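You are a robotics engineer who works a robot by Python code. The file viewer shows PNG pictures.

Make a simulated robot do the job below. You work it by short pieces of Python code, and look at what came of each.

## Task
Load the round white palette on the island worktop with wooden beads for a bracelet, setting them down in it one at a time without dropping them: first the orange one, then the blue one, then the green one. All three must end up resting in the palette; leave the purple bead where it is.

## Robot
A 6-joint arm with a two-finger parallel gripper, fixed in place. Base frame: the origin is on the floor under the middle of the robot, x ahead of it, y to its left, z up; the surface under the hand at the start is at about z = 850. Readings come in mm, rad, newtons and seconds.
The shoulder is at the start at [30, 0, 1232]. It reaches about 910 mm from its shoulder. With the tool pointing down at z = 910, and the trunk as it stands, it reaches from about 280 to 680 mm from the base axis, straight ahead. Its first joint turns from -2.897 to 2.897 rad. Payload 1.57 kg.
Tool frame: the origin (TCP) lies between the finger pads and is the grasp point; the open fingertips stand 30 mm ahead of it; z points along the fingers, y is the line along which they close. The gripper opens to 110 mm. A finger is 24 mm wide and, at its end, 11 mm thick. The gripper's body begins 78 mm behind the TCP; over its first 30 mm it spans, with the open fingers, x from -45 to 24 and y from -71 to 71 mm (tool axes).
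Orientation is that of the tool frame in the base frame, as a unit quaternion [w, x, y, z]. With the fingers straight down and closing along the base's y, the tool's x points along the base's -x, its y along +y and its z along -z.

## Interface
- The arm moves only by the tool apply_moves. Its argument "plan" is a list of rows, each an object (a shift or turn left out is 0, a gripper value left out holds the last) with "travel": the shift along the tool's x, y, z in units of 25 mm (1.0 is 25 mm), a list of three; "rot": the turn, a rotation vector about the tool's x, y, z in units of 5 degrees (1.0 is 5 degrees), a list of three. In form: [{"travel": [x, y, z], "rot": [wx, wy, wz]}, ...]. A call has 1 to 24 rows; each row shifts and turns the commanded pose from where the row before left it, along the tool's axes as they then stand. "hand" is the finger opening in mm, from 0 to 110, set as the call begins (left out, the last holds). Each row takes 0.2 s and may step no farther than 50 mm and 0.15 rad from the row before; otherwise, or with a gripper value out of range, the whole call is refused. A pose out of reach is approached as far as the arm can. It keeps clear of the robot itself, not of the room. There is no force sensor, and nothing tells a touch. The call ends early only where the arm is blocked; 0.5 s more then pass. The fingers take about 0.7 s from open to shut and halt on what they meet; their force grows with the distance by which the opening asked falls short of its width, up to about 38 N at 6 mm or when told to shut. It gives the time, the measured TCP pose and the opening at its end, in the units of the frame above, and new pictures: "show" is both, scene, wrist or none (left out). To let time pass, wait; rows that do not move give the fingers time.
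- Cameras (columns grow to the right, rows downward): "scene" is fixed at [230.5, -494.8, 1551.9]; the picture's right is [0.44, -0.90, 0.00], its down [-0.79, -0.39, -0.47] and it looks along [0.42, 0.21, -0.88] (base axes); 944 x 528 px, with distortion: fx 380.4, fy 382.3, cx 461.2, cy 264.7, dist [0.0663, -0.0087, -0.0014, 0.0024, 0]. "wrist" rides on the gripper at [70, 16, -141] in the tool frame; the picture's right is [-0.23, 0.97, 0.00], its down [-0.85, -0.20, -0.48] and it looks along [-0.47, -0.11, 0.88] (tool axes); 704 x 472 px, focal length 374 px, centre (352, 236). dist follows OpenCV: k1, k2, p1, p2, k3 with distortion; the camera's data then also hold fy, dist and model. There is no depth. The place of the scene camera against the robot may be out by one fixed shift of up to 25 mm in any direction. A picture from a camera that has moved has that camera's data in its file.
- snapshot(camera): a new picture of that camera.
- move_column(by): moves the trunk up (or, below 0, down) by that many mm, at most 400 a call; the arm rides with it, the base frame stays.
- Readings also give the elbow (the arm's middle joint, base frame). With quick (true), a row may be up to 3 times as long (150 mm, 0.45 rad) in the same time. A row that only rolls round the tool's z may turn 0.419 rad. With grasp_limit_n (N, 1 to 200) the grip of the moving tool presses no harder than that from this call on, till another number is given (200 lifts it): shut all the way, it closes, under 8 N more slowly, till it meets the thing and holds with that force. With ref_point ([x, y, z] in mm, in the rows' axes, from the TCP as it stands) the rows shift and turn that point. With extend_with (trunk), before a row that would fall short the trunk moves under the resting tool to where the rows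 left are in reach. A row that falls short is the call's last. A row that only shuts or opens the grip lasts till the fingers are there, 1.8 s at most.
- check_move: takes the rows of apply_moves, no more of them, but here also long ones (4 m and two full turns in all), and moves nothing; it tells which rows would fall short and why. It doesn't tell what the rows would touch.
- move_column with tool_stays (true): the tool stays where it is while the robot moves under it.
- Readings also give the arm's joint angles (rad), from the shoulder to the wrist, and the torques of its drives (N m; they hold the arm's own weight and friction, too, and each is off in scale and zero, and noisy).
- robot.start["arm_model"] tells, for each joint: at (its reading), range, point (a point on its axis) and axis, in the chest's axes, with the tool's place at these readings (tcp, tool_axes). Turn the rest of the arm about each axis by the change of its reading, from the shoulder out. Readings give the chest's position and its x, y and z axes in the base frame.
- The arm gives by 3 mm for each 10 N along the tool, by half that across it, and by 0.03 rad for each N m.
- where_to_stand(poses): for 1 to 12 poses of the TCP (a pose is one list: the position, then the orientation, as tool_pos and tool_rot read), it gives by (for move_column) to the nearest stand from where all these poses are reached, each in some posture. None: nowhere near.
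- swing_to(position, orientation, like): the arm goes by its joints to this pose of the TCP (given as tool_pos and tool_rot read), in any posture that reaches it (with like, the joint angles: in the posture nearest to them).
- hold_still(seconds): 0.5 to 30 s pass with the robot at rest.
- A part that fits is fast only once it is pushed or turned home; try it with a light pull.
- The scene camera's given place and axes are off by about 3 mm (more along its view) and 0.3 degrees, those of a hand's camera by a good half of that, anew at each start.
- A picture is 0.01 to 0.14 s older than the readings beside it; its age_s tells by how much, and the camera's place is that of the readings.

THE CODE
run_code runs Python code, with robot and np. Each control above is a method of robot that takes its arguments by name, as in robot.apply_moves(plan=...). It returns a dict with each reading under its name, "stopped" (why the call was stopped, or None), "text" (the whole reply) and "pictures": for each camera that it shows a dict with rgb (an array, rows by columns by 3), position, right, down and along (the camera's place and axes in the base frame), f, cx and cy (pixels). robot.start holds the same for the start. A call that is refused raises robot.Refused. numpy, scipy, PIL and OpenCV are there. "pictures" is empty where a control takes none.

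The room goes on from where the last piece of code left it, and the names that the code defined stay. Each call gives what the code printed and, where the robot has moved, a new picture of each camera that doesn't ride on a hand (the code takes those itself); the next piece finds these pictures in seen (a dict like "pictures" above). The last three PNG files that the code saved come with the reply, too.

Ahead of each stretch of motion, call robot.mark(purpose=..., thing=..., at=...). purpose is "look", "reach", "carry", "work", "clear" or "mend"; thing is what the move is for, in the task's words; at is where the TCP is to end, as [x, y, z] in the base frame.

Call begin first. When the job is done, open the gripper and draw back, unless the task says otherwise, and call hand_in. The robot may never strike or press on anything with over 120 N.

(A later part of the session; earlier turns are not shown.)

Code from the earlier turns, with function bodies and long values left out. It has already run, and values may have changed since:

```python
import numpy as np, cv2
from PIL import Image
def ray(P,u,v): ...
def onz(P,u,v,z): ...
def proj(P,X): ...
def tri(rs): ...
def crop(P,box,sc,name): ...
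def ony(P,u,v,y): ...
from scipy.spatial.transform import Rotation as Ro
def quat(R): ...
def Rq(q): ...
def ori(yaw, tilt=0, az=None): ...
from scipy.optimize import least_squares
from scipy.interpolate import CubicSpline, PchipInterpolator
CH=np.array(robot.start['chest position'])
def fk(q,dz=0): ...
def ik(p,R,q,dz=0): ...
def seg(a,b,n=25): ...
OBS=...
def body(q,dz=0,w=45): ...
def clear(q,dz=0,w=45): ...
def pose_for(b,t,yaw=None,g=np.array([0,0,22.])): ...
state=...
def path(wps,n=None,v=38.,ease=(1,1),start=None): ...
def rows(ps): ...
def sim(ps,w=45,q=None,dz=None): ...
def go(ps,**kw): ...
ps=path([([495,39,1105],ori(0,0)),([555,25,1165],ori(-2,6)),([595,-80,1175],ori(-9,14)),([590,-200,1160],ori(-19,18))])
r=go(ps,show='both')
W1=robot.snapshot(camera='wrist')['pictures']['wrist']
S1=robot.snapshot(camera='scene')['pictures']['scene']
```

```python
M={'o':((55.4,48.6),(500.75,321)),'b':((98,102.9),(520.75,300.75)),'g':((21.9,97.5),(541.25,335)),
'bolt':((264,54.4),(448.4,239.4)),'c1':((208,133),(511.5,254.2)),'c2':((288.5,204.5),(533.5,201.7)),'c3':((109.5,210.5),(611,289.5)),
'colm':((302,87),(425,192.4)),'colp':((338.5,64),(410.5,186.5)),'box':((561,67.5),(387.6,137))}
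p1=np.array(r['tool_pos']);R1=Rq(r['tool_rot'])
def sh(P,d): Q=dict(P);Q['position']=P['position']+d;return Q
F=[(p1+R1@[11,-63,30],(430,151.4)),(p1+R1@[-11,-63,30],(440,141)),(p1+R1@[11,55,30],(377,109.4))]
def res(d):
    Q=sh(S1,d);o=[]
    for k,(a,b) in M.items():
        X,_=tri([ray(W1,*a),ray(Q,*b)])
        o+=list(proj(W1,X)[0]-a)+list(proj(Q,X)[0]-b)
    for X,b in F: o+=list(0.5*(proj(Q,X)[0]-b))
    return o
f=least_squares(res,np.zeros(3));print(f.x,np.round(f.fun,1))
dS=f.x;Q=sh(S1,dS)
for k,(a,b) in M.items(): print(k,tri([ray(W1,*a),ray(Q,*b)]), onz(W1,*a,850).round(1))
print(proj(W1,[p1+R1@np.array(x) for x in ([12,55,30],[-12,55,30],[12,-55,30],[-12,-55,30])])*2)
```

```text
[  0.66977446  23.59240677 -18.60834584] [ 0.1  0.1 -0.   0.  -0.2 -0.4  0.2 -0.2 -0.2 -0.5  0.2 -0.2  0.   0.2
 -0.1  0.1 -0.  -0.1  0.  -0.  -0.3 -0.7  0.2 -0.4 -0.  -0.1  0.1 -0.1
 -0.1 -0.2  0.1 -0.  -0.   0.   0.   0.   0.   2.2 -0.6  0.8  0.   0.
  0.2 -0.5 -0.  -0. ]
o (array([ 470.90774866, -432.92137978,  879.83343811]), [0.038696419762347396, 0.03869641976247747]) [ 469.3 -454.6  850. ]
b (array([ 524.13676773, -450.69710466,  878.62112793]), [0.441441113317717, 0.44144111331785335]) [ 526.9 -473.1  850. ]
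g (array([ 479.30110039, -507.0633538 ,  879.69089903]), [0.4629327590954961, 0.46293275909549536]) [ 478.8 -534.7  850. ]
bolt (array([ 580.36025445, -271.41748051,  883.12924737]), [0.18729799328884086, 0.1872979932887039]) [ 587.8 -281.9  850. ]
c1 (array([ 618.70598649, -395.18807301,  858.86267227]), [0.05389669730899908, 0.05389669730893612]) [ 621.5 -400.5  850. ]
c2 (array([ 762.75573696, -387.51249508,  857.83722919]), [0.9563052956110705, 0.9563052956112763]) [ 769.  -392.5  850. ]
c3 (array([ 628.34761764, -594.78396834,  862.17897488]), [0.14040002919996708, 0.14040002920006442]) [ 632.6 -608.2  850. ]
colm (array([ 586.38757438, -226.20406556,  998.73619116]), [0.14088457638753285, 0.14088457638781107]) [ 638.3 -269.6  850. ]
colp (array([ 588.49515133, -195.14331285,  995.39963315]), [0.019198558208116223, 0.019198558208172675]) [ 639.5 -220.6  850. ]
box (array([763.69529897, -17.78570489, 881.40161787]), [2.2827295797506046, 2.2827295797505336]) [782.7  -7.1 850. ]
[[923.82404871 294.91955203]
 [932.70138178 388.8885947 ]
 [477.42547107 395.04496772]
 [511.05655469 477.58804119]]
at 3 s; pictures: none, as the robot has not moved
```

```python
def res2(d):
    o=res(d);Q=sh(S1,d)
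    for k in ('c1','c2','c3'):
        a,b=M[k];X,_=tri([ray(W1,*a),ray(Q,*b)]);o.append((X[2]-851)*.5)
    return o
f=least_squares(res2,np.zeros(3));print(f.x,np.round(f.fun,1))
dS=f.x;Q=sh(S1,dS)
for k,(a,b) in M.items(): print(k,tri([ray(W1,*a),ray(Q,*b)])[0].round(1))
ww=[(1108,410),(1268,487),(1300,645),(1205,785),(1042,838),(895,785),(840,645),(920,482)]
ss=[(282,492),(265,343),(385,227),(570,208),(720,297),(747,442),(632,568),(437,587)]
for a,b in zip(ww,ss):
    print(tri([ray(W1,190+a[0]/5,a[1]/5),ray(Q,400+b[0]/10,135+b[1]/10)]))
rim=[(729,640),(760,520),(850,395),(1000,305),(1120,290),(1300,352),(1400,480),(1410,580),(1350,740),(1200,878),(1030,914),(850,865),(760,760)]
for z in (855,858,862):
    Pp=np.array([onz(W1,190+a/5,b/5,z) for a,b in rim])
    f=least_squares(lambda c:np.linalg.norm(Pp[:,:2]-c[:2],axis=1)-c[2],[750,-190,80]);print(z,f.x,f.fun.round(1))
    Pp=np.array([onz(Q,400+a/10,135+b/10,z) for a,b in [(140,410),(200,265),(350,155),(520,124),(700,165),(830,280),(870,400),(800,585),(560,700),(400,690)]])
    f=least_squares(lambda c:np.linalg.norm(Pp[:,:2]-c[:2],axis=1)-c[2],[750,-190,80]);print(z,f.x,f.fun.round(1))
for y in (-208,-214): print(ony(Q,343.5,185.5,y).round(),ony(Q,392,217,y).round())
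print('red',ony(Q,140,115,20),ony(Q,265,175,20))
```

```text
[-7.31931221 16.56272157 -8.21548245] [-0.1 -0.3  0.1 -0.1 -0.2 -0.6  0.2 -0.2 -0.3 -0.7  0.3 -0.2 -0.  -0.
  0.   0.  -0.  -0.   0.   0.  -0.1 -0.3  0.1 -0.2  0.   0.1 -0.   0.1
 -0.1 -0.3  0.1 -0.1 -0.1 -0.2  0.1 -0.   0.1  2.4 -0.6  0.9 -0.5 -0.
 -0.5 -0.4  0.1  0.4 -0.1 -0.5  0.8]
o [ 470.2 -439.   871.2]
b [ 524.7 -457.2  870.1]
g [ 478.9 -515.2  870.6]
bolt [ 581.6 -273.4  876.7]
c1 [ 621.3 -400.1  850.7]
c2 [ 768.4 -392.3  850.1]
c3 [ 631.8 -605.4  852.7]
colm [ 587.4 -227.1  995.7]
colp [ 589.3 -195.5  992.8]
box [763.5 -18.  882. ]
(array([ 698.14938643, -160.8593731 ,  861.68939432]), [1.4330470192169134, 1.4330470192171478])
(array([ 735.26222942, -136.6715951 ,  861.50532765]), [1.079317098591427, 1.0793170985915153])
(array([ 779.51981773, -145.0197961 ,  860.59437822]), [1.0609045704140616, 1.060904570413853])
(array([ 805.1785678 , -181.40646206,  859.71864972]), [0.7712446464129457, 0.7712446464129378])
(array([ 795.67713488, -225.36226761,  860.09403518]), [0.8577052319672301, 0.857705231967077])
(array([ 757.79695855, -249.91176287,  861.71295889]), [1.2171790220423053, 1.2171790220421508])
(array([ 715.34414201, -241.41030031,  860.26730076]), [0.994355106281518, 0.9943551062813409])
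(array([ 689.75833035, -204.71926765,  861.53376474]), [1.6124078434207596, 1.6124078434208107])
855 [ 748.90109427 -193.91556503   85.20594174] [ 0.3 -0.4  0.3  1.2  0.4 -1.   0.  -0.3 -0.9  1.9 -0.1 -0.2 -1.1]
855 [ 750.72568186 -192.41623225   85.18728687] [ 0.1 -0.9  0.1  0.7  0.6 -0.7 -0.7  0.3  0.5 -0.1]
858 [ 747.05006829 -193.57557257   84.59368346] [ 0.3 -0.4  0.2  1.2  0.4 -1.   0.  -0.3 -0.9  1.9 -0.1 -0.2 -1.1]
858 [ 748.42762669 -193.66130604   84.81619989] [ 0.1 -0.9  0.1  0.7  0.6 -0.7 -0.7  0.3  0.5 -0.1]
862 [ 744.58203386 -193.12224979   83.7773391 ] [ 0.3 -0.4  0.2  1.2  0.4 -1.   0.  -0.3 -0.9  1.9 -0.1 -0.2 -1.1]
862 [ 745.36355306 -195.32140442   84.32141727] [ 0.1 -0.9  0.1  0.7  0.6 -0.7 -0.7  0.3  0.5 -0.1]
[ 439. -208. 1165.] [ 508. -208. 1009.]
[ 434. -214. 1173.] [ 501. -214. 1021.]
red [ 389.71142948   20.         1216.50042889] [ 475.12387607   20.         1029.01095747]
at 3 s; pictures: none, as the robot has not moved
```

```python
OBS.update({'redH':(seg([475,20,1029],[388,20,1218]),14),'blkH':(seg([505,-211,1015],[435,-211,1172]),14),
 'blkC':(np.r_[seg([490,-211,978],[572,-211,978]),seg([572,-211,978],[572,-211,870])],27),
 'redC':(seg([470,20,990],[545,20,990]),30),'teal':(np.r_[seg([473,-770,985],[413,-770,1155]),seg([473,-770,970],[540,-770,970])],30)})
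PC=np.array([747,-193.5,858.])
def grasp_pose(b,t,yaw,gx=5.,clr=2.5,zs=851.):
    R=ori(yaw,t);a=np.radians(t)
    ztcp=zs+clr+30*np.cos(a)+12*np.sin(a)
    gz=(ztcp-b[2]-gx*np.sin(a))/np.cos(a)
    g=np.array([gx,0,gz]);return np.array(b)-R@g,R,g
u=np.array([np.cos(np.radians(-20)),np.sin(np.radians(-20)),0])
for n,b,t,k in (('o',[470,-439,861],20,-25),('b',[524.7,-457,861],25,0),('g',[479,-515,861],29,25)):
    p,R,g=grasp_pose(b,t,-22)
    q,e=ik(p,R,[.8,1.2,0,1,0,.6,0]);print(n,g.round(1),q.round(2),round(e,1),clear(q))
    p=PC+[0,0,10]+k*u-R@g
    q,e=ik(p,R,[.3,1.2,0,1,0,.6,0]);print('   ',p.round(),q.round(2),round(e,1),clear(q))
pg,Rg,g=grasp_pose([470,-439,861],20,-22)
pre=pg-Rg[:,2]*50
ps=path([([565,-315,1125],ori(-21,19)),([485,-410,1020],Rg),(pre,Rg)])
sim(ps);print(robot.check_move(plan=rows(ps))['text'])
```

```text
o [ 5.   0.  24.6] [ 0.85  1.12  0.    1.38  0.35  0.41 -0.97] 0.0 [(101, 'fore', 'blkH'), (116, 'palm', 'blkC')]
    [ 720. -184.  893.] [ 0.25  1.39  0.    0.74 -0.28  0.78 -0.01] 0.0 [(34, 'upper', 'redH'), (43, 'fore', 'redH')]
b [ 5.  0. 25.] [ 0.81  1.22  0.    1.19  0.39  0.44 -0.97] 0.0 [(86, 'fore', 'blkH'), (126, 'palm', 'blkC')]
    [ 741. -191.  893.] [ 0.24  1.43  0.    0.68 -0.28  0.7   0.03] 0.0 [(29, 'upper', 'redH'), (39, 'fore', 'redH')]
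g [ 5.   0.  25.3] [ 0.95  1.24  0.    1.17  0.63  0.46 -1.34] 0.0 [(146, 'fore', 'blkH'), (167, 'palm', 'teal')]
    [ 763. -199.  893.] [ 0.24  1.51  0.    0.54 -0.3   0.69  0.04] 0.0 [(26, 'upper', 'redH'), (36, 'fore', 'redH')]
[ 589. -211. 1158.] [ 0.37  0.59  0.    1.43 -0.23  0.93 -0.29] 0.0 [(93, 'cam', 'blkH'), (94, 'wrist', 'blkH')]
[ 586. -235. 1154.] [ 0.41  0.61  0.    1.41 -0.22  0.93 -0.33] 0.0 [(80, 'cam', 'blkH'), (89, 'wrist', 'blkH')]
[ 579. -269. 1144.] [ 0.47  0.65  0.    1.39 -0.19  0.91 -0.39] 0.0 [(63, 'cam', 'blkH'), (84, 'wrist', 'blkH')]
[ 570. -300. 1132.] [ 0.53  0.68  0.    1.37 -0.16  0.89 -0.45] 0.0 [(54, 'cam', 'blkH'), (83, 'wrist', 'blkH')]
[ 560. -326. 1118.] [ 0.58  0.71  0.    1.37 -0.12  0.86 -0.5 ] 0.0 [(51, 'cam', 'blkH'), (85, 'wrist', 'blkH')]
[ 544. -351. 1100.] [ 0.63  0.73  0.    1.39 -0.08  0.81 -0.56] 0.0 [(56, 'cam', 'blkH'), (84, 'palm', 'blkH')]
[ 525. -374. 1077.] [ 0.69  0.76  0.    1.42 -0.02  0.75 -0.62] 0.0 [(69, 'cam', 'blkH'), (81, 'palm', 'blkH')]
[ 505. -393. 1052.] [ 0.74  0.79  0.    1.46  0.04  0.68 -0.69] 0.0 [(86, 'palm', 'blkH'), (90, 'cam', 'blkH')]
[ 488. -408. 1025.] [ 0.78  0.82  0.    1.48  0.11  0.61 -0.76] 0.0 [(95, 'palm', 'blkH'), (112, 'cam', 'blkH')]
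[ 474. -418.  997.] [ 0.81  0.87  0.    1.49  0.17  0.55 -0.83] 0.0 [(105, 'palm', 'blkH'), (113, 'fore', 'blkH')]
[ 461. -426.  965.] [ 0.84  0.93  0.    1.5   0.25  0.49 -0.9 ] 0.0 [(113, 'fore', 'blkH'), (118, 'palm', 'blkH')]
[ 454. -430.  943.] [ 0.86  0.97  0.    1.5   0.31  0.45 -0.95] 0.0 [(113, 'fore', 'blkH'), (120, 'palm', 'blkC')]
[ 451. -431.  933.] [ 0.86  0.99  0.    1.5   0.33  0.43 -0.98] 0.0 [(113, 'fore', 'blkH'), (119, 'palm', 'blkC')]
every row is in reach
at 3 s; pictures: scene
```

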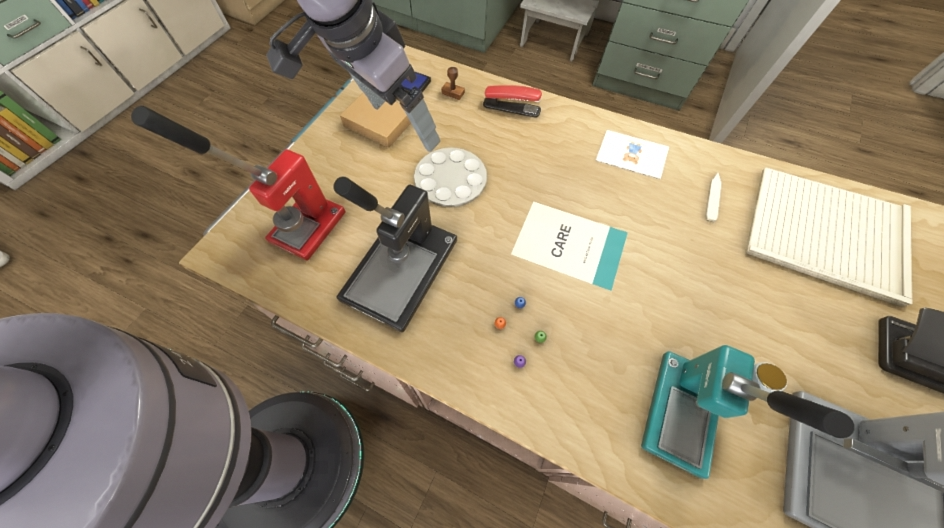

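```python
robot.mark(purpose='reach',thing='orange bead',at=pg.round().tolist())
r=go(ps,hand=44,show='both')
W2=robot.snapshot(camera='wrist')['pictures']['wrist'];S2=r['pictures']['scene'];r2=r
crop(W2,(0,0,704,472),2,'w1.png')
```

```text
clock: 6.0
tool_pos: [449.2, -427.9, 935.0]
tool_rot: [0.169, 0.187, 0.967, -0.034]
width: 44.7
joint angles: [0.859, 0.977, 0.0, 1.517, 0.328, 0.429, -0.972]
joint torques: [-0.08, -15.75, 0.65, -5.7, 0.11, -0.23, -0.03]
elbow: [225.2, -231.6, 1394.0]
joints allow a turn about the tool's z of: [4.014, -1.92]
trunk travel left (down, up): [-225.0, 365.0]
chest position: [-0.3, 0.8, 1232.3]
chest axes: [[1.0, 0.0, 0.0001], [0.0, 1.0, -0.0001], [-0.0001, 0.0001, 1.0]] 
stopped None err [-1.5  3.3  2.2] [-0.08  0.19  0.08]
at 6 s; pictures: scene, w1.png
```

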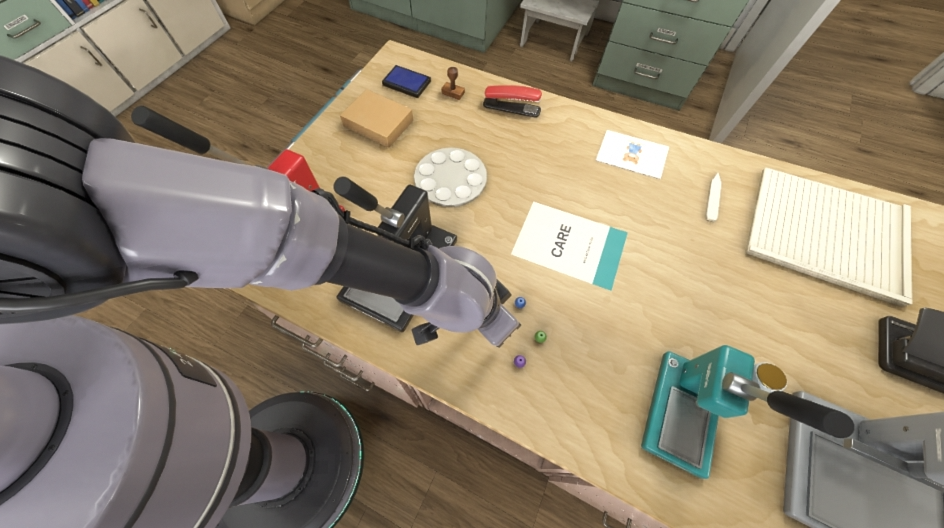

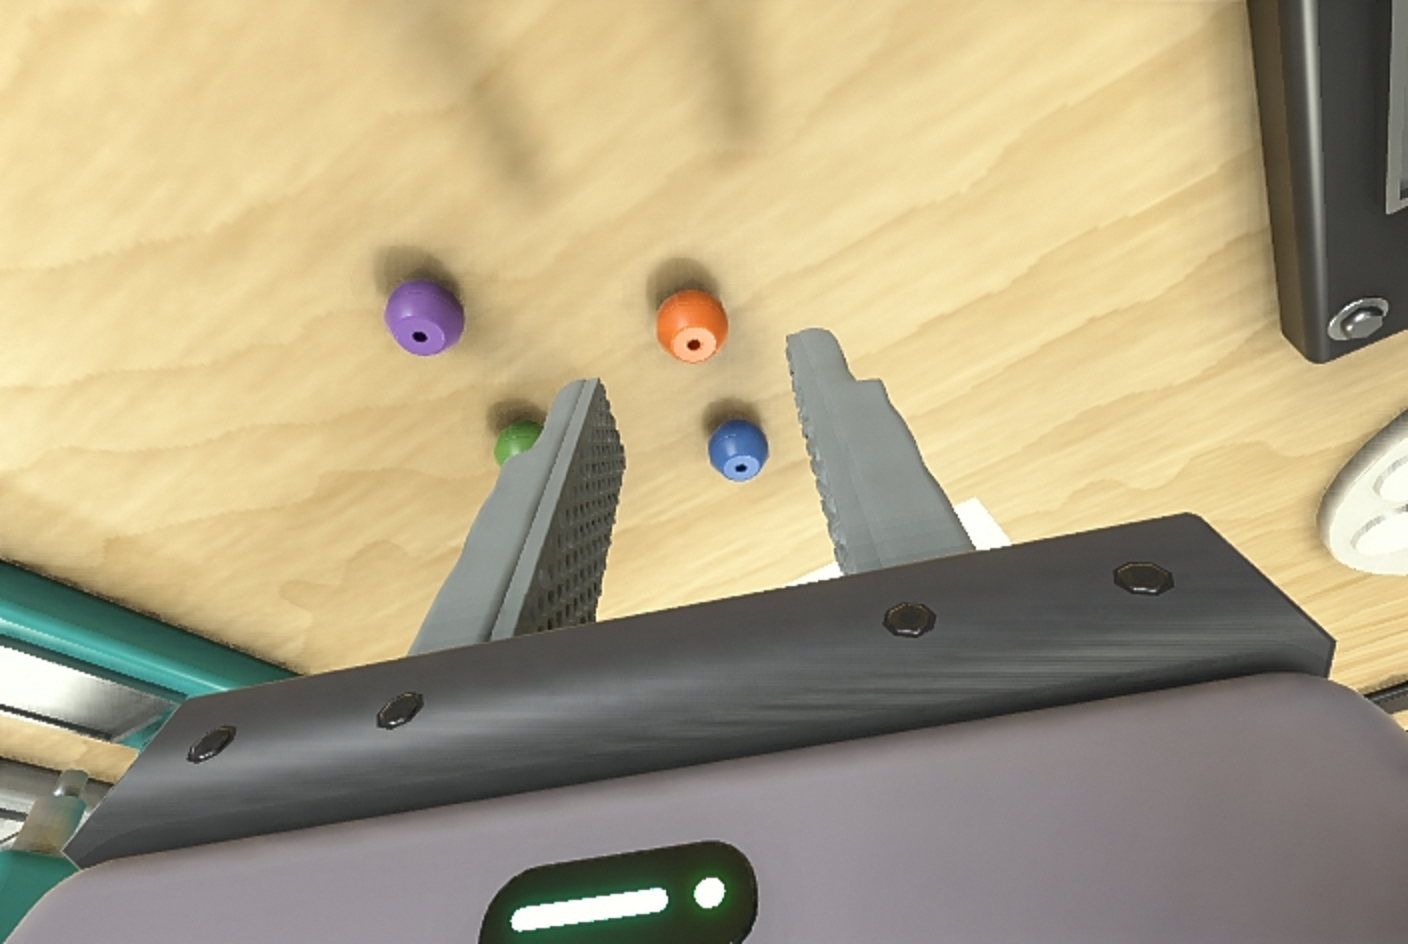

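```python
crop(W2,(280,130,440,260),9,'a.png')
crop(W2,(604,130,704,300),7,'b.png')
def hole(P,u,v,n=4):
    im=P['rgb'].astype(float).max(2);u0,v0=int(u),int(v)
    w=im[v0-n:v0+n+1,u0-n:u0+n+1];w=np.clip(np.percentile(w,75)*.8-w,0,None)
    yy,xx=np.mgrid[v0-n:v0+n+1,u0-n:u0+n+1]
    return ((w*xx).sum()/w.sum()+.5,(w*yy).sum()/w.sum()+.5)
H2={k:hole(W2,*v) for k,v in dict(o=(347,172),b=(370,234),p=(210,168)).items()}
H1={k:hole(W1,*M[k][0],n=3) for k in 'obg'}
print(H1,H2)
for k in 'ob': print(k,tri([ray(W1,*H1[k]),ray(W2,*H2[k])]),tri([ray(Q,*M[k][1]),ray(W2,*H2[k])]))
print(tri([ray(Q,520.5,360),ray(W2,*H2['p'])]))
print('bolt',tri([ray(W1,*M['bolt'][0]),ray(W2,680,159.5)]))
print('card',tri([ray(W1,*M['c1'][0]),ray(W2,487.5,249)]))
p2=np.array(r2['tool_pos']);R2=Rq(r2['tool_rot'])
print((proj(W2,[p2+R2@np.array(x) for x in ([12,22.3,30],[-12,22.3,30],[12,-22.3,30],[-12,-22.3,30])])-[280,130])*9)
print((W2['position']-p2)@R2, np.array([W2['right'],W2['down'],W2['along']])@R2)
```

```text
{'o': (np.float64(55.690260475651186), np.float64(48.58946772366931)), 'b': (np.float64(97.86441357200107), np.float64(102.89246593641464)), 'g': (np.float64(21.91020191285866), np.float64(97.5414452709883))} {'o': (np.float64(346.94018932874354), np.float64(172.50989672977624)), 'b': (np.float64(370.53050640634535), np.float64(234.1973764490543)), 'p': (np.float64(209.8942989634479), np.float64(168.44987725040917))}
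o (array([ 470.6398613 , -441.81016082,  868.38958747]), [0.6943107559914546, 0.6943107559914037]) (array([ 467.80955852, -439.59488165,  874.64539036]), [0.9640192578096255, 0.9640192578094482])
b (array([ 525.4957171 , -459.84055421,  868.4232557 ]), [0.6977046180438683, 0.6977046180437351]) (array([ 522.01170837, -457.66388368,  873.34307379]), [0.8620610129267119, 0.862061012926922])
(array([ 418.49513383, -497.92227683,  874.60985657]), [0.007770333217857168, 0.007770333218003562])
bolt (array([ 582.55825312, -274.61618615,  873.90919606]), [0.40415306884583035, 0.4041530688458625])
card (array([ 621.82072318, -401.32975694,  850.31190651]), [0.8797119819903367, 0.8797119819903428])
[[1041.90822627  284.20651013]
 [1117.20008425  693.51251851]
 [ 222.97743659  468.80902845]
 [ 343.92375087  856.92012052]]
[  68.56293626   14.61248281 -141.32529539] [[-2.28729679e-01  9.73485287e-01  9.59478783e-04]
 [-8.55300974e-01 -2.00438356e-01 -4.77693310e-01]
 [-4.64859519e-01 -1.10126626e-01  8.78488898e-01]]
at 6 s; pictures: a.png, b.png
```

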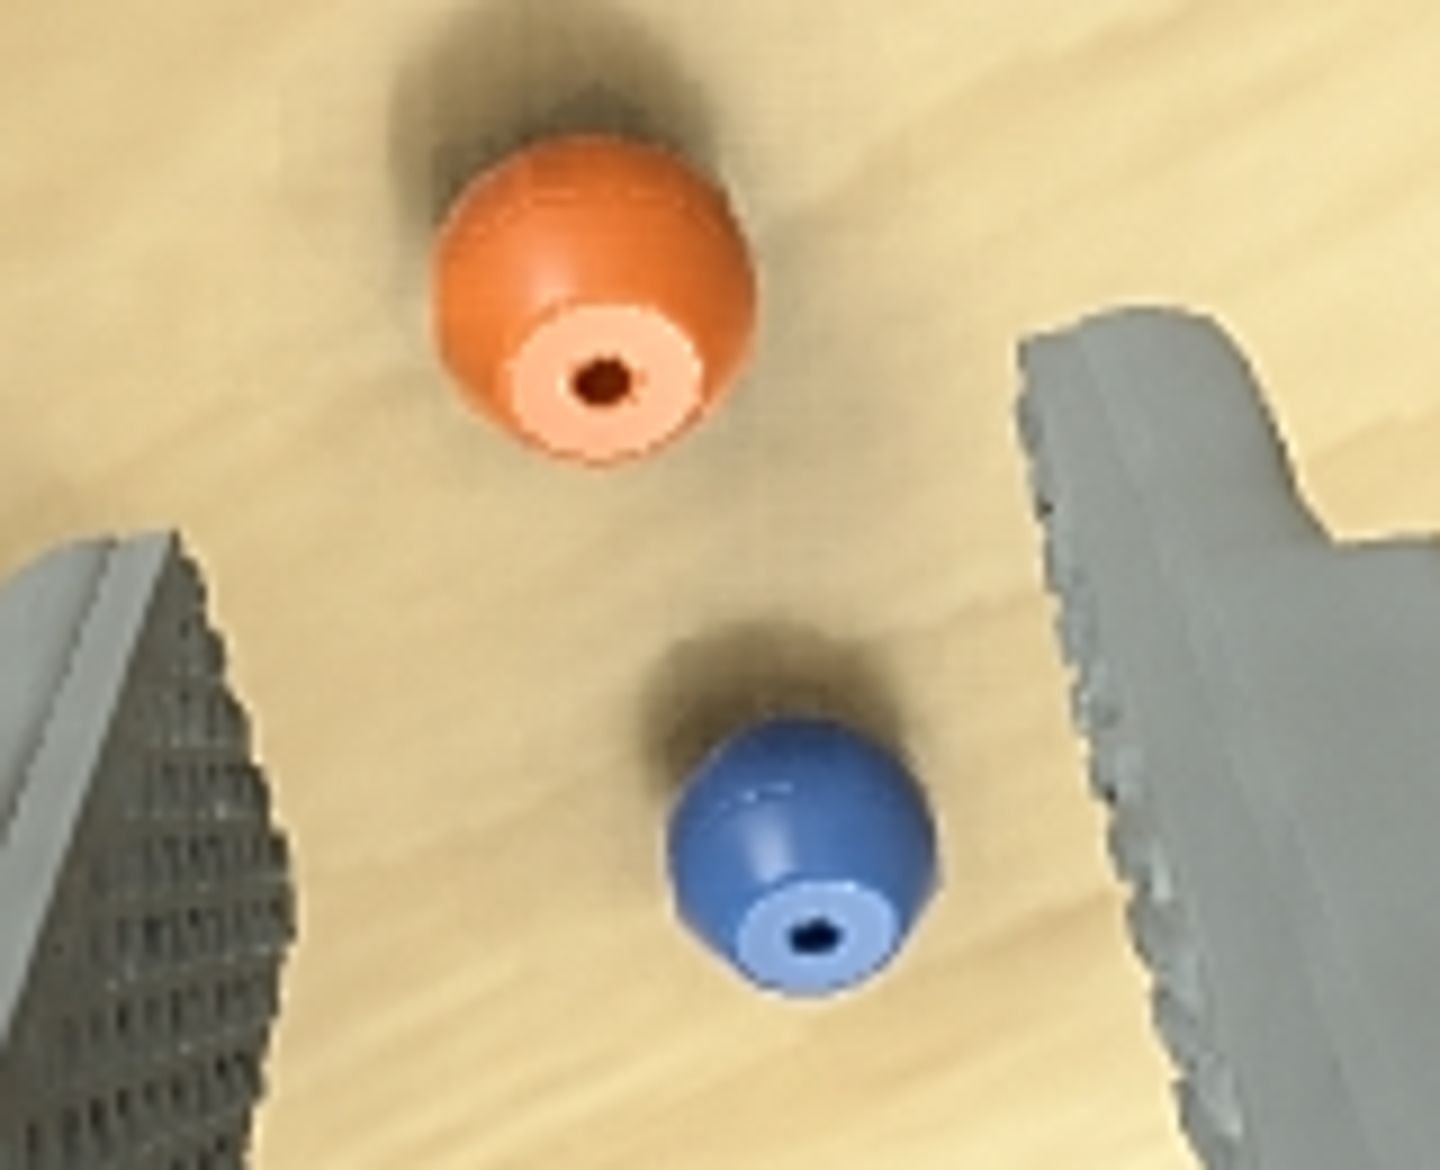

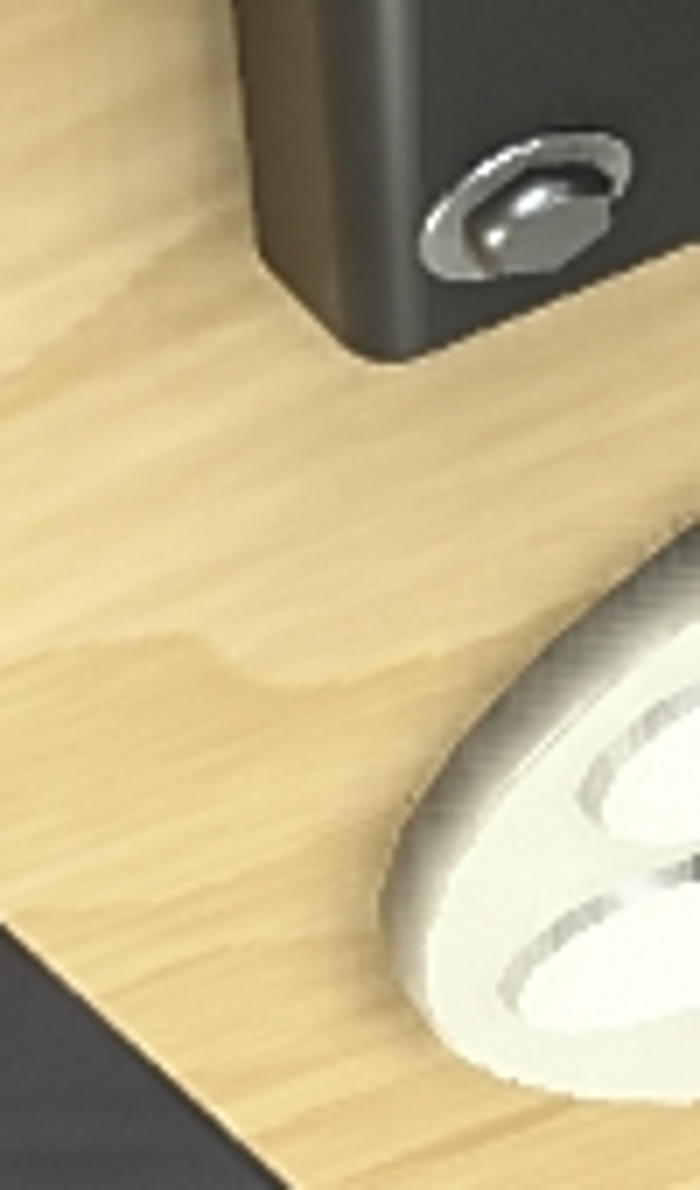

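```python
def adj(P,Rt,dt,dr):
    Qq=dict(P);Qq['position']=P['position']+Rt@dt
    D=Ro.from_rotvec(Rt@dr).as_matrix()
    for k in ('right','down','along'): Qq[k]=D@P[k]
    return Qq
views={'W1':(W1,p1,R1),'W2':(W2,p2,R2)}
obs={k:{'W1':v[0],'S':v[1]} for k,v in M.items() if k!='box'}
for k in 'obg': obs[k]['W1']=H1[k]
HS={k:hole(S1,*v,n=2) for k,v in dict(o=(500.75,321),b=(520.75,300.75),g=(541.25,335),p=(520.5,360)).items()};print(HS)
obs['p']={'S':(520.5,360)}
for k in 'obp': obs[k]['W2']=H2[k]
obs['bolt']['W2']=(604+555/7,130+232/7);obs['c1']['W2']=(487.5,249)
tips=[('W1',110.1,1,1,(463,152.5)),('W1',110.1,-1,1,(466,194)),('W1',110.1,1,-1,(236,203.5)),('W1',110.1,-1,-1,(251.5,242.5)),
      ('W2',44.7,1,1,(393.3,167.8)),('W2',44.7,1,-1,(299.4,188.9)),('W2',44.7,-1,-1,(313.1,230))]
def bundle(verbose=True):
    keys=list(obs)
    def cams(x):
        C={k:adj(P,Rt,x[0:3],x[3:6]/100) for k,(P,pp,Rt) in views.items()}
        for i,k in enumerate(views): C[k]['position']=C[k]['position']+x[15+3*i:18+3*i]
        C['S']=adj(S1,np.eye(3),x[6:9],x[9:12]/100);return C
    n0=15+3*len(views)
    def rs(x):
        C=cams(x);o=[]
        for i,k in enumerate(keys):
            X=x[n0+3*i:n0+3+3*i]
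            for c,uv in obs[k].items(): o+=list((proj(C[c],X)[0]-uv)/(.4 if len(k)==1 else .8))
        for c,w,sx,sy,uv in tips:
            _,pp,Rt=views[c];i=list(views).index(c)
            o+=list((proj(C[c],pp+x[15+3*i:18+3*i]+Rt@[sx*(12+x[12]),sy*(w/2+x[13]),30+x[14]])[0]-uv)/1.)
        for X,b in F: o+=list((proj(C['S'],X)[0]-b)/1.5)
        Z={k:x[n0+3*i+2] for i,k in enumerate(keys)}
        o+=[(Z['o']-Z[k])/.3 for k in 'bgp']+[(Z['c1']-Z[k])/.3 for k in ('c2','c3')]
        o+=list(x[0:3]/1.8)+list(x[3:6]/.3)+list(x[6:9]/20)+list(x[9:12]/.5)+list(x[12:15]/.7)+list(x[15:n0]/.4)
        return o
    x=np.zeros(n0);x[6:9]=dS;C=cams(x)
    x=np.r_[x,np.concatenate([tri([ray(C[c],*uv) for c,uv in obs[k].items()])[0] for k in keys])]
    f=least_squares(rs,x);x=f.x;sd=np.sqrt(np.diag(np.linalg.inv(f.jac.T@f.jac)))
    PTS={k:x[n0+3*i:n0+3+3*i] for i,k in enumerate(keys)}
    if verbose:
        print('cost',f.cost,'max',np.abs(f.fun).max());print(x[:n0].round(2))
        for i,k in enumerate(keys): print(k,PTS[k].round(1),sd[n0+3*i:n0+3+3*i].round(1))
    return x,cams(x),PTS
xb,C,PTS=bundle()
d=(PTS['o']-[0,0,9]-C['W2']['position'])@C['W2']['along'];print('dia',(760-432)/9*d/374.1, 'top',(705-510)/9*(d-6)/374.1)
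# bead height from the silhouette's lower edge
def model(c,h,rt=6.3,re=10.7):
    a=np.linspace(0,2*np.pi,90);out=[]
    for z,rr in ((0,rt),(-h/2,re),(-h,rt)): out.append(c+np.c_[rr*np.cos(a),rr*np.sin(a),0*a+z])
    return out
for h in (16,18,20,22):
    print(h,[[((proj(C['W2'],m)[:,1].min()-130)*9).round() for m in model(PTS[k],h)] for k in 'ob'])
```

```text
{'o': (np.float64(500.7191780821917), np.float64(321.4634703196347)), 'b': (np.float64(520.7279411764706), np.float64(300.68382352941177)), 'g': (np.float64(541.5544554455446), np.float64(335.14356435643566)), 'p': (np.float64(520.836747759283), np.float64(360.0416133162612))}
cost 18.661651800679078 max 2.8388648307730477
[ 1.590e+00  1.890e+00  1.340e+00  1.600e-01 -1.800e-01 -1.000e-02
 -8.580e+00  1.503e+01 -5.550e+00 -1.200e-01  2.000e-02  3.000e-01
 -8.100e-01  8.300e-01 -2.500e-01  1.400e-01 -2.900e-01  1.700e-01
 -1.700e-01  3.300e-01 -1.800e-01]
o [ 470.5 -440.2  867.3] [1.  0.7 1.4]
b [ 525.3 -458.3  867.2] [1.2 0.8 1.4]
g [ 479.4 -517.   867.3] [1.1 1.  1.4]
bolt [ 582.1 -273.1  875.5] [1.2 0.7 1.3]
c1 [ 621.8 -400.   849.1] [1.5 0.8 1.6]
c2 [ 769.3 -392.   849.1] [1.9 1.4 1.6]
c3 [ 633.2 -607.9  849.1] [1.7 1.7 1.6]
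colm [ 587.9 -226.1  993.7] [1.3 0.9 2.5]
colp [ 589.6 -194.4  990.9] [1.4 0.8 2.8]
p [ 420.5 -500.   867.3] [0.9 1.  1.4]
dia 22.111519910537332 top 12.798067571225765
16 [[np.float64(305.0), np.float64(174.0), np.float64(159.0)], [np.float64(882.0), np.float64(768.0), np.float64(737.0)]]
18 [[np.float64(305.0), np.float64(165.0), np.float64(142.0)], [np.float64(882.0), np.float64(759.0), np.float64(719.0)]]
20 [[np.float64(305.0), np.float64(156.0), np.float64(125.0)], [np.float64(882.0), np.float64(750.0), np.float64(702.0)]]
22 [[np.float64(305.0), np.float64(147.0), np.float64(108.0)], [np.float64(882.0), np.float64(741.0), np.float64(685.0)]]
at 6 s; pictures: none, as the robot has not moved
```

```python
ZT=849.7;BH=18.6
def wcam(P,r): return adj(P,Rq(r['tool_rot']),xb[0:3],xb[3:6]/100)
def resync(r): state['p']=np.array(r['tool_pos'],float)
bo=onz(wcam(W2,r2),*H2['o'],ZT+BH)-[0,0,BH/2];print(bo)
pg,Rg,g=grasp_pose(bo,20,-22,gx=5.5,clr=2.5,zs=ZT);print(pg,g)
resync(r2)
robot.mark(purpose='reach',thing='orange bead',at=pg.round().tolist())
r=go(path([(pg,Rg)],n=5),show='both')
W3=robot.snapshot(camera='wrist')['pictures']['wrist'];r3=r
crop(W3,(250,120,470,290),6,'a.png')
h=hole(W3,*proj(wcam(W3,r3),bo+[0,0,BH/2])[0],n=6);print(h,proj(wcam(W3,r3),bo+[0,0,BH/2]))
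print(tri([ray(wcam(W3,r3),*h),ray(wcam(W1,dict(tool_rot=quat(R1))),*H1['o'])]))
X=onz(wcam(W3,r3),*h,ZT+BH)-[0,0,BH/2];print(X,(X-r3['tool_pos'])@Rq(r3['tool_rot']))
```

```text
[ 470.03312541 -440.1994494   859.        ]
[ 466.85617557 -438.91587835  884.49502034] [ 5.5         0.         25.12939767]
clock: 7.4
tool_pos: [467.5, -440.5, 885.4]
tool_rot: [0.168, 0.186, 0.967, -0.035]
width: 44.7
joint angles: [0.846, 1.133, 0.0, 1.361, 0.323, 0.424, -0.953]
joint torques: [0.2, -16.2, 0.54, -5.54, 0.22, -0.22, -0.12]
elbow: [246.3, -244.4, 1341.8]
joints allow a turn about the tool's z of: [4.014, -2.094]
trunk travel left (down, up): [-225.0, 365.0]
chest position: [-0.2, 0.8, 1232.3]
chest axes: [[1.0, 0.0, 0.0], [0.0, 1.0, -0.0001], [0.0, 0.0001, 1.0]] 
stopped None err [ 0.6 -1.6  0.9] [-0.19  0.33  0.17]
(np.float64(352.0329830706363), np.float64(202.59252772913018)) [[352.00049804 202.53559713]]
(array([ 470.46106482, -440.10875262,  867.41818734]), [0.4796775611542431, 0.47967756115411325])
[ 470.08214079 -440.2041707   859.        ] [ 6.77472517  1.37191297 25.61124596]
at 7 s; pictures: scene, a.png
```

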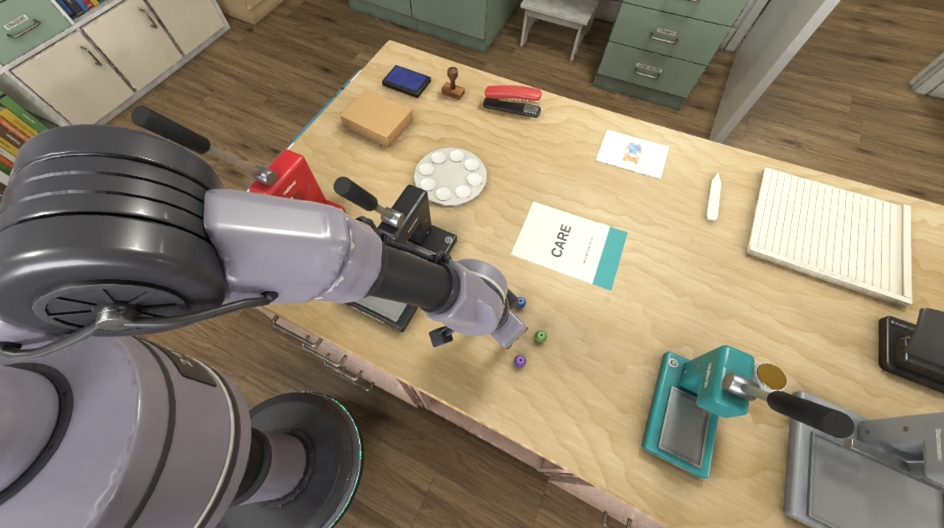

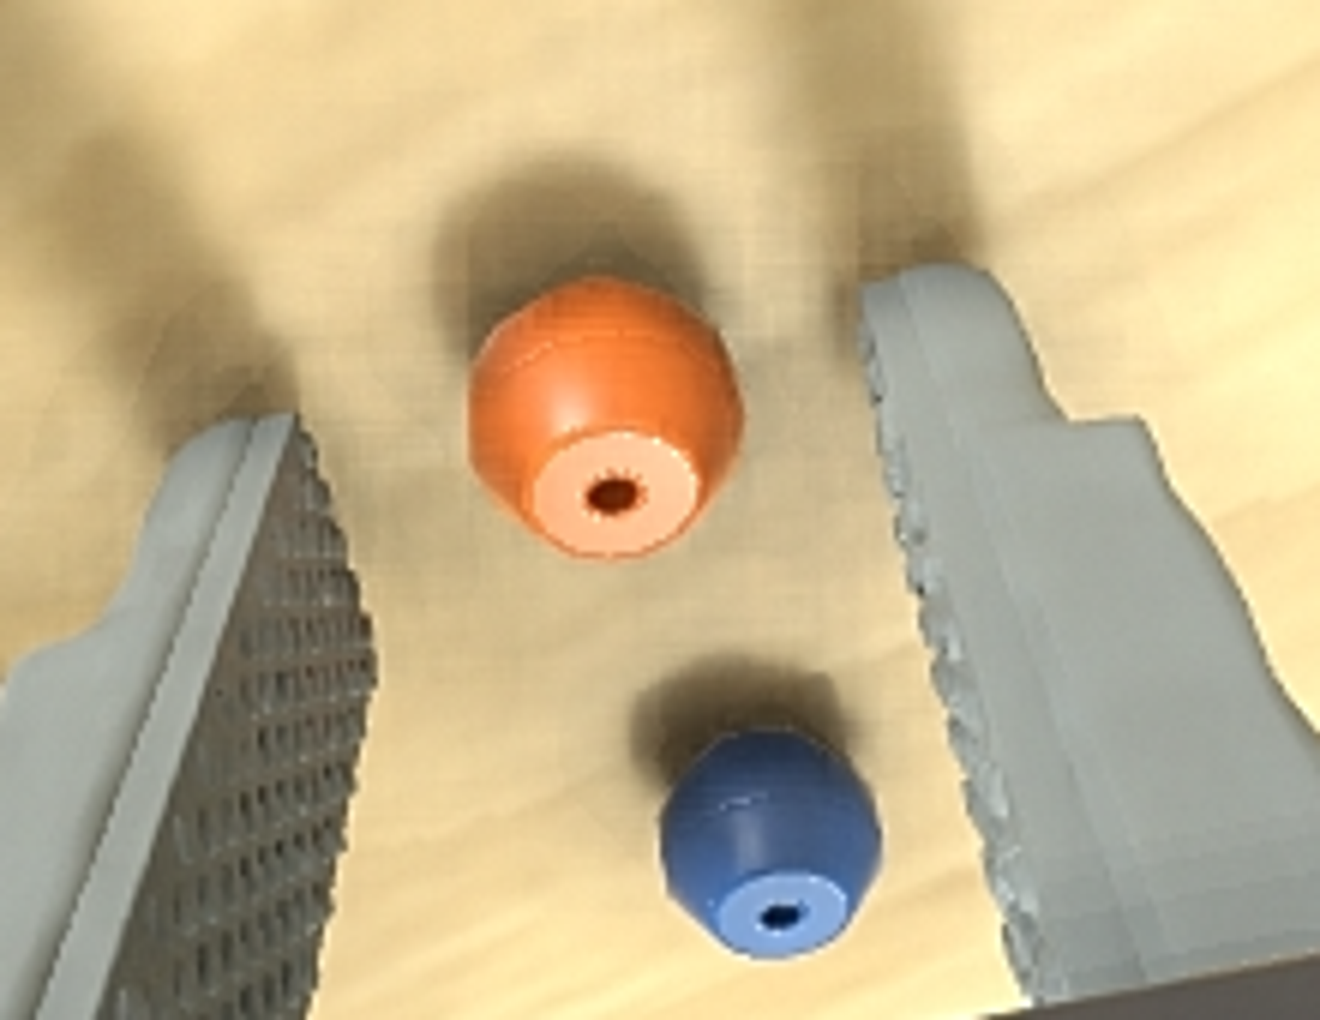

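```python
resync(r3)
pc=state['p']+Rg@np.array([1.3,1.2,1.0])
r=go([(pc,Rg)]*6,hand=0,grasp_limit_n=15,show='wrist')
W4=robot.snapshot(camera='wrist')['pictures']['wrist'];r4=r
crop(W4,(250,120,470,290),6,'a.png')
h=hole(W4,351,205,n=7);print(h)
X=onz(wcam(W4,r4),*h,ZT+BH)-[0,0,BH/2];print(X,(X-r4['tool_pos'])@Rq(r4['tool_rot']))
```

```text
clock: 8.9
tool_pos: [467.8, -440.9, 883.7]
tool_rot: [0.168, 0.187, 0.967, -0.033]
width: 20.3
joint angles: [0.846, 1.134, 0.0, 1.363, 0.328, 0.421, -0.956]
joint torques: [0.13, -16.96, 0.64, -5.38, 0.24, -0.24, -0.07]
elbow: [246.3, -244.4, 1341.8]
joints allow a turn about the tool's z of: [4.014, -2.094]
trunk travel left (down, up): [-225.0, 365.0]
chest position: [-0.2, 0.7, 1232.3]
chest axes: [[1.0, 0.0, 0.0], [0.0, 1.0, 0.0], [0.0, 0.0, 1.0]] 
stopped None err [ 0.7 -1.8 -0.3] [0.05 0.28 0.1 ]
(np.float64(349.2272309107636), np.float64(207.1515639374425))
[ 468.40983304 -441.13147836  859.        ] [ 7.72150617  0.03714973 23.47109799]
at 9 s; pictures: scene, a.png
```

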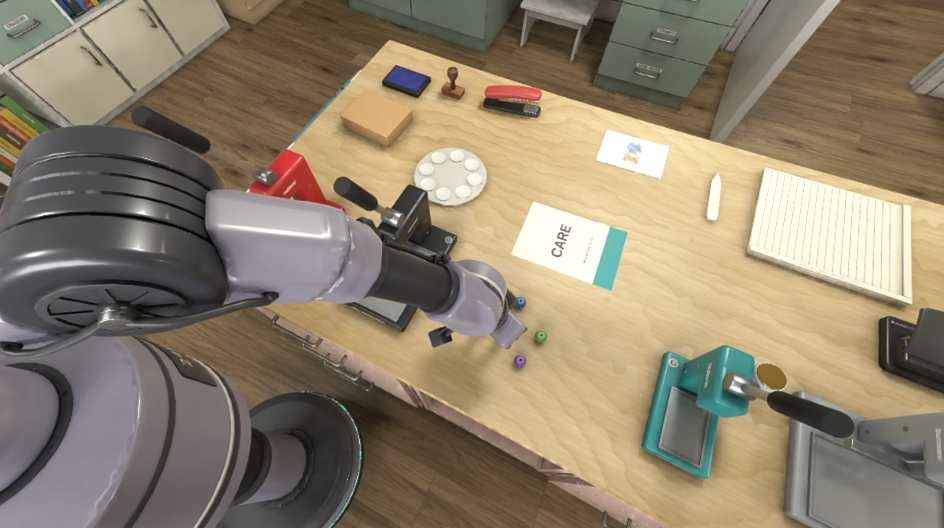

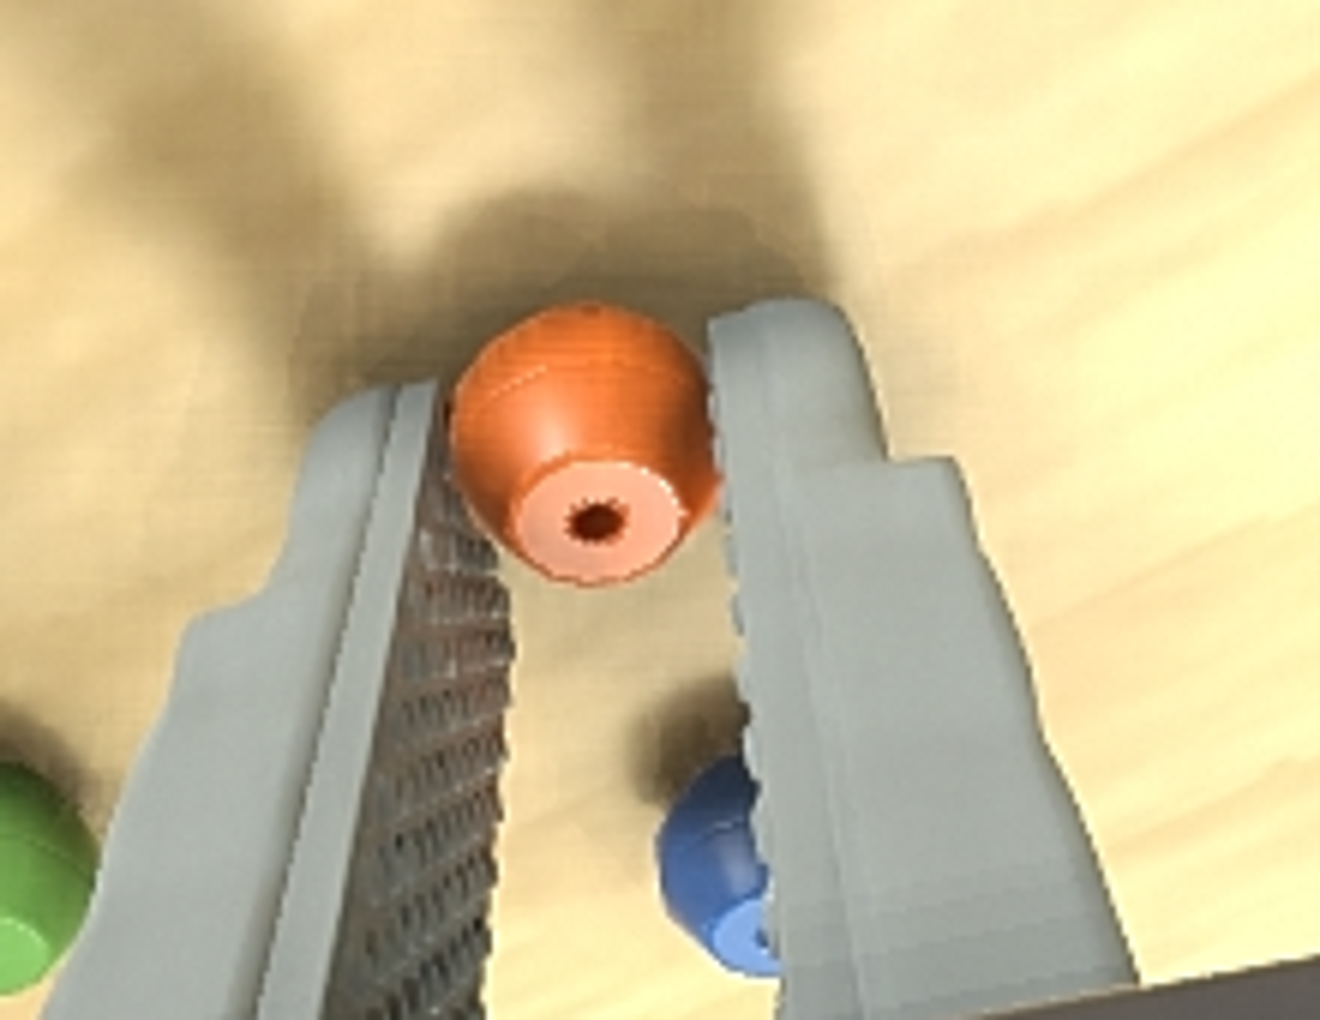

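```python
S4=robot.snapshot(camera='scene')['pictures']['scene']
SC=adj(S4,np.eye(3),xb[6:9],xb[9:12]/100)
p,R,pts=fk(np.array(r4['joint angles']))
print(p,pts.round())
q1=r4['joint angles'][0];ax=np.array([np.sin(q1),np.cos(q1),0]);rad=np.array([np.cos(q1),-np.sin(q1),0])
img=cv2.resize(S4['rgb'][100:400,0:560],None,fx=2.6,fy=2.6,interpolation=cv2.INTER_CUBIC)
def draw(X,col):
    uv=(proj(SC,X)-[0,100])*2.6; cv2.polylines(img,[uv.astype(np.int32)],False,col,1,cv2.LINE_AA)
a=np.linspace(0,2*np.pi,60)[:,None]
for s,col in ((-60,(255,0,0)),(-40,(255,255,0)),(0,(0,255,0)),(40,(0,255,255))):
    draw(pts[3]+s*ax+55*(np.cos(a)*rad+np.sin(a)*[0,0,1]),col)
fd=(pts[5]-pts[3])/np.linalg.norm(pts[5]-pts[3]);fn=np.cross(fd,ax)
for s in (80,140,200,260,319):
    draw(pts[3]+s*fd+40*(np.cos(a)*ax+np.sin(a)*fn),(255,0,255))
draw(seg(pts[1],pts[3]),(255,255,255));draw(seg(pts[3],pts[5]),(255,255,255))
for k,(O,ro) in OBS.items(): draw(O,(0,0,255))
Image.fromarray(img).save('a.png')
```

```text
[ 467.72320658 -438.80483811  883.5188878 ] [[ 3.000e+01  1.000e+00  1.070e+03]
 [ 3.000e+01  1.000e+00  1.231e+03]
 [ 9.200e+01 -6.900e+01  1.275e+03]
 [ 2.460e+02 -2.430e+02  1.344e+03]
 [ 3.060e+02 -3.110e+02  1.284e+03]
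 [ 3.920e+02 -4.080e+02  1.112e+03]
 [ 4.140e+02 -4.170e+02  1.046e+03]]
at 9 s; pictures: a.png
```

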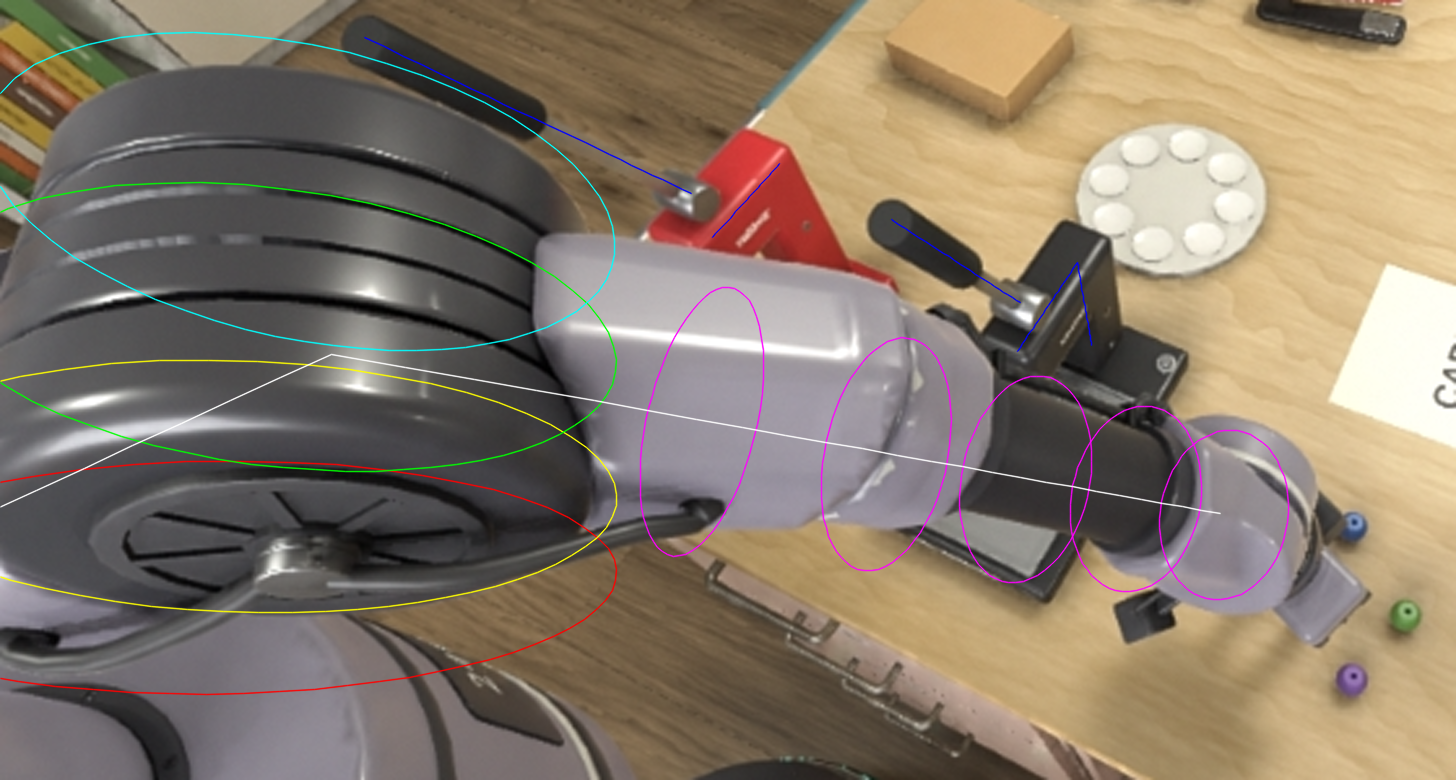

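```python
go_=np.array([7.,0,24.6])
tgt_o=PC+[0,0,BH/2]-26*u
pp=tgt_o-Rg@go_
hov=pp+[0,0,28]
state['p']=np.array([467.3,-440.2,884.4])
ps=path([([472,-442,925],Rg),([560,-425,1000],Rg),([660,-315,1025],Rg),([712,-205,995],Rg),(hov+[0,0,22],Rg),(hov,Rg)],v=36)
sim(ps,22);print(len(ps),robot.check_move(plan=rows(ps))['text'])
```

```text
[ 468. -441.  896.] [ 0.85  1.11  0.    1.37  0.32  0.44 -0.95] 0.0 [(104, 'fore', 'blkH'), (119, 'palm', 'blkC')]
[ 471. -442.  918.] [ 0.85  1.07  0.    1.38  0.27  0.47 -0.92] 0.0 [(107, 'fore', 'blkH'), (121, 'palm', 'blkC')]
[ 483. -441.  946.] [ 0.83  1.03  0.    1.36  0.2   0.54 -0.86] 0.0 [(108, 'fore', 'blkH'), (125, 'palm', 'blkC')]
[ 510. -437.  972.] [ 0.79  1.02  0.    1.28  0.1   0.63 -0.77] 0.0 [(102, 'fore', 'blkH'), (123, 'palm', 'blkH')]
[ 542. -430.  992.] [ 0.74  1.03  0.    1.17  0.02  0.73 -0.69] 0.0 [(96, 'fore', 'blkH'), (123, 'cam', 'blkH')]
[ 569. -421. 1003.] [ 0.7   1.06  0.    1.07 -0.04  0.8  -0.64] 0.0 [(89, 'fore', 'blkH'), (112, 'cam', 'blkH')]
[ 594. -402. 1012.] [ 0.65  1.07  0.    1.01 -0.08  0.84 -0.58] 0.0 [(79, 'fore', 'blkH'), (97, 'cam', 'blkH')]
[ 618. -375. 1019.] [ 0.59  1.08  0.    0.98 -0.12  0.87 -0.5 ] 0.0 [(70, 'fore', 'blkH'), (80, 'cam', 'blkH')]
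[ 640. -345. 1023.] [ 0.53  1.08  0.    0.95 -0.16  0.89 -0.43] 0.0 [(64, 'fore', 'blkH'), (69, 'cam', 'blkH')]
[ 660. -315. 1025.] [ 0.48  1.09  0.    0.93 -0.19  0.9  -0.36] 0.0 [(62, 'fore', 'blkH'), (67, 'cam', 'blkH')]
[ 677. -284. 1022.] [ 0.42  1.1   0.    0.91 -0.22  0.9  -0.28] 0.0 [(63, 'fore', 'blkH'), (74, 'cam', 'blkH')]
[ 693. -250. 1015.] [ 0.36  1.12  0.    0.9  -0.25  0.9  -0.2 ] 0.0 [(67, 'fore', 'blkH'), (87, 'cam', 'blkH')]
[ 706. -219. 1004.] [ 0.31  1.15  0.    0.88 -0.27  0.89 -0.13] 0.0 [(72, 'fore', 'blkH'), (89, 'fing', 'blkC')]
[ 715. -199.  988.] [ 0.27  1.19  0.    0.85 -0.29  0.88 -0.08] 0.0 [(73, 'fore', 'blkH'), (78, 'upper', 'redH')]
[ 720. -185.  954.] [ 0.25  1.26  0.    0.82 -0.29  0.84 -0.04] 0.0 [(57, 'upper', 'redH'), (62, 'fore', 'redH')]
[ 721. -184.  931.] [ 0.25  1.31  0.    0.79 -0.29  0.81 -0.03] 0.0 [(47, 'upper', 'redH'), (54, 'fore', 'redH')]
[ 721. -184.  921.] [ 0.25  1.33  0.    0.78 -0.28  0.8  -0.02] 0.0 [(43, 'upper', 'redH'), (50, 'fore', 'redH')]
17 every row is in reach
at 9 s; pictures: scene
```

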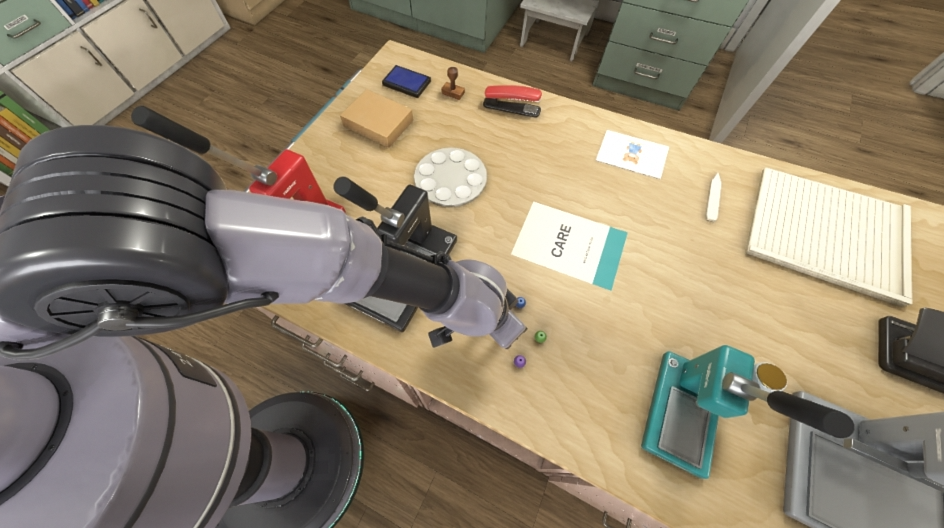

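```python
robot.mark(purpose='carry',thing='orange bead',at=pp.round().tolist())
r=go(ps,show='both')
W5=robot.snapshot(camera='wrist')['pictures']['wrist'];r5=r;S5=r['pictures']['scene']
crop(W5,(0,0,704,472),2,'a.png')
crop(S5,(250,50,530,270),5,'b.png')
```

```text
clock: 12.7
tool_pos: [719.1, -183.2, 916.6]
tool_rot: [0.169, 0.187, 0.967, -0.034]
width: 19.8
joint angles: [0.241, 1.332, 0.0, 0.784, -0.288, 0.798, -0.012]
joint torques: [0.28, -18.96, 0.59, -7.27, 0.1, -0.38, -0.03]
elbow: [360.2, -84.3, 1277.6]
joints allow a turn about the tool's z of: [2.967, -2.967]
trunk travel left (down, up): [-225.0, 365.0]
chest position: [0.0, 0.7, 1232.3]
chest axes: [[1.0, 0.0, -0.0002], [0.0, 1.0, 0.0001], [0.0002, -0.0001, 1.0]] 
stopped None err [-1.8  0.7 -4.2] [-0.08  0.19  0.08]
at 13 s; pictures: scene, a.png, b.png
```

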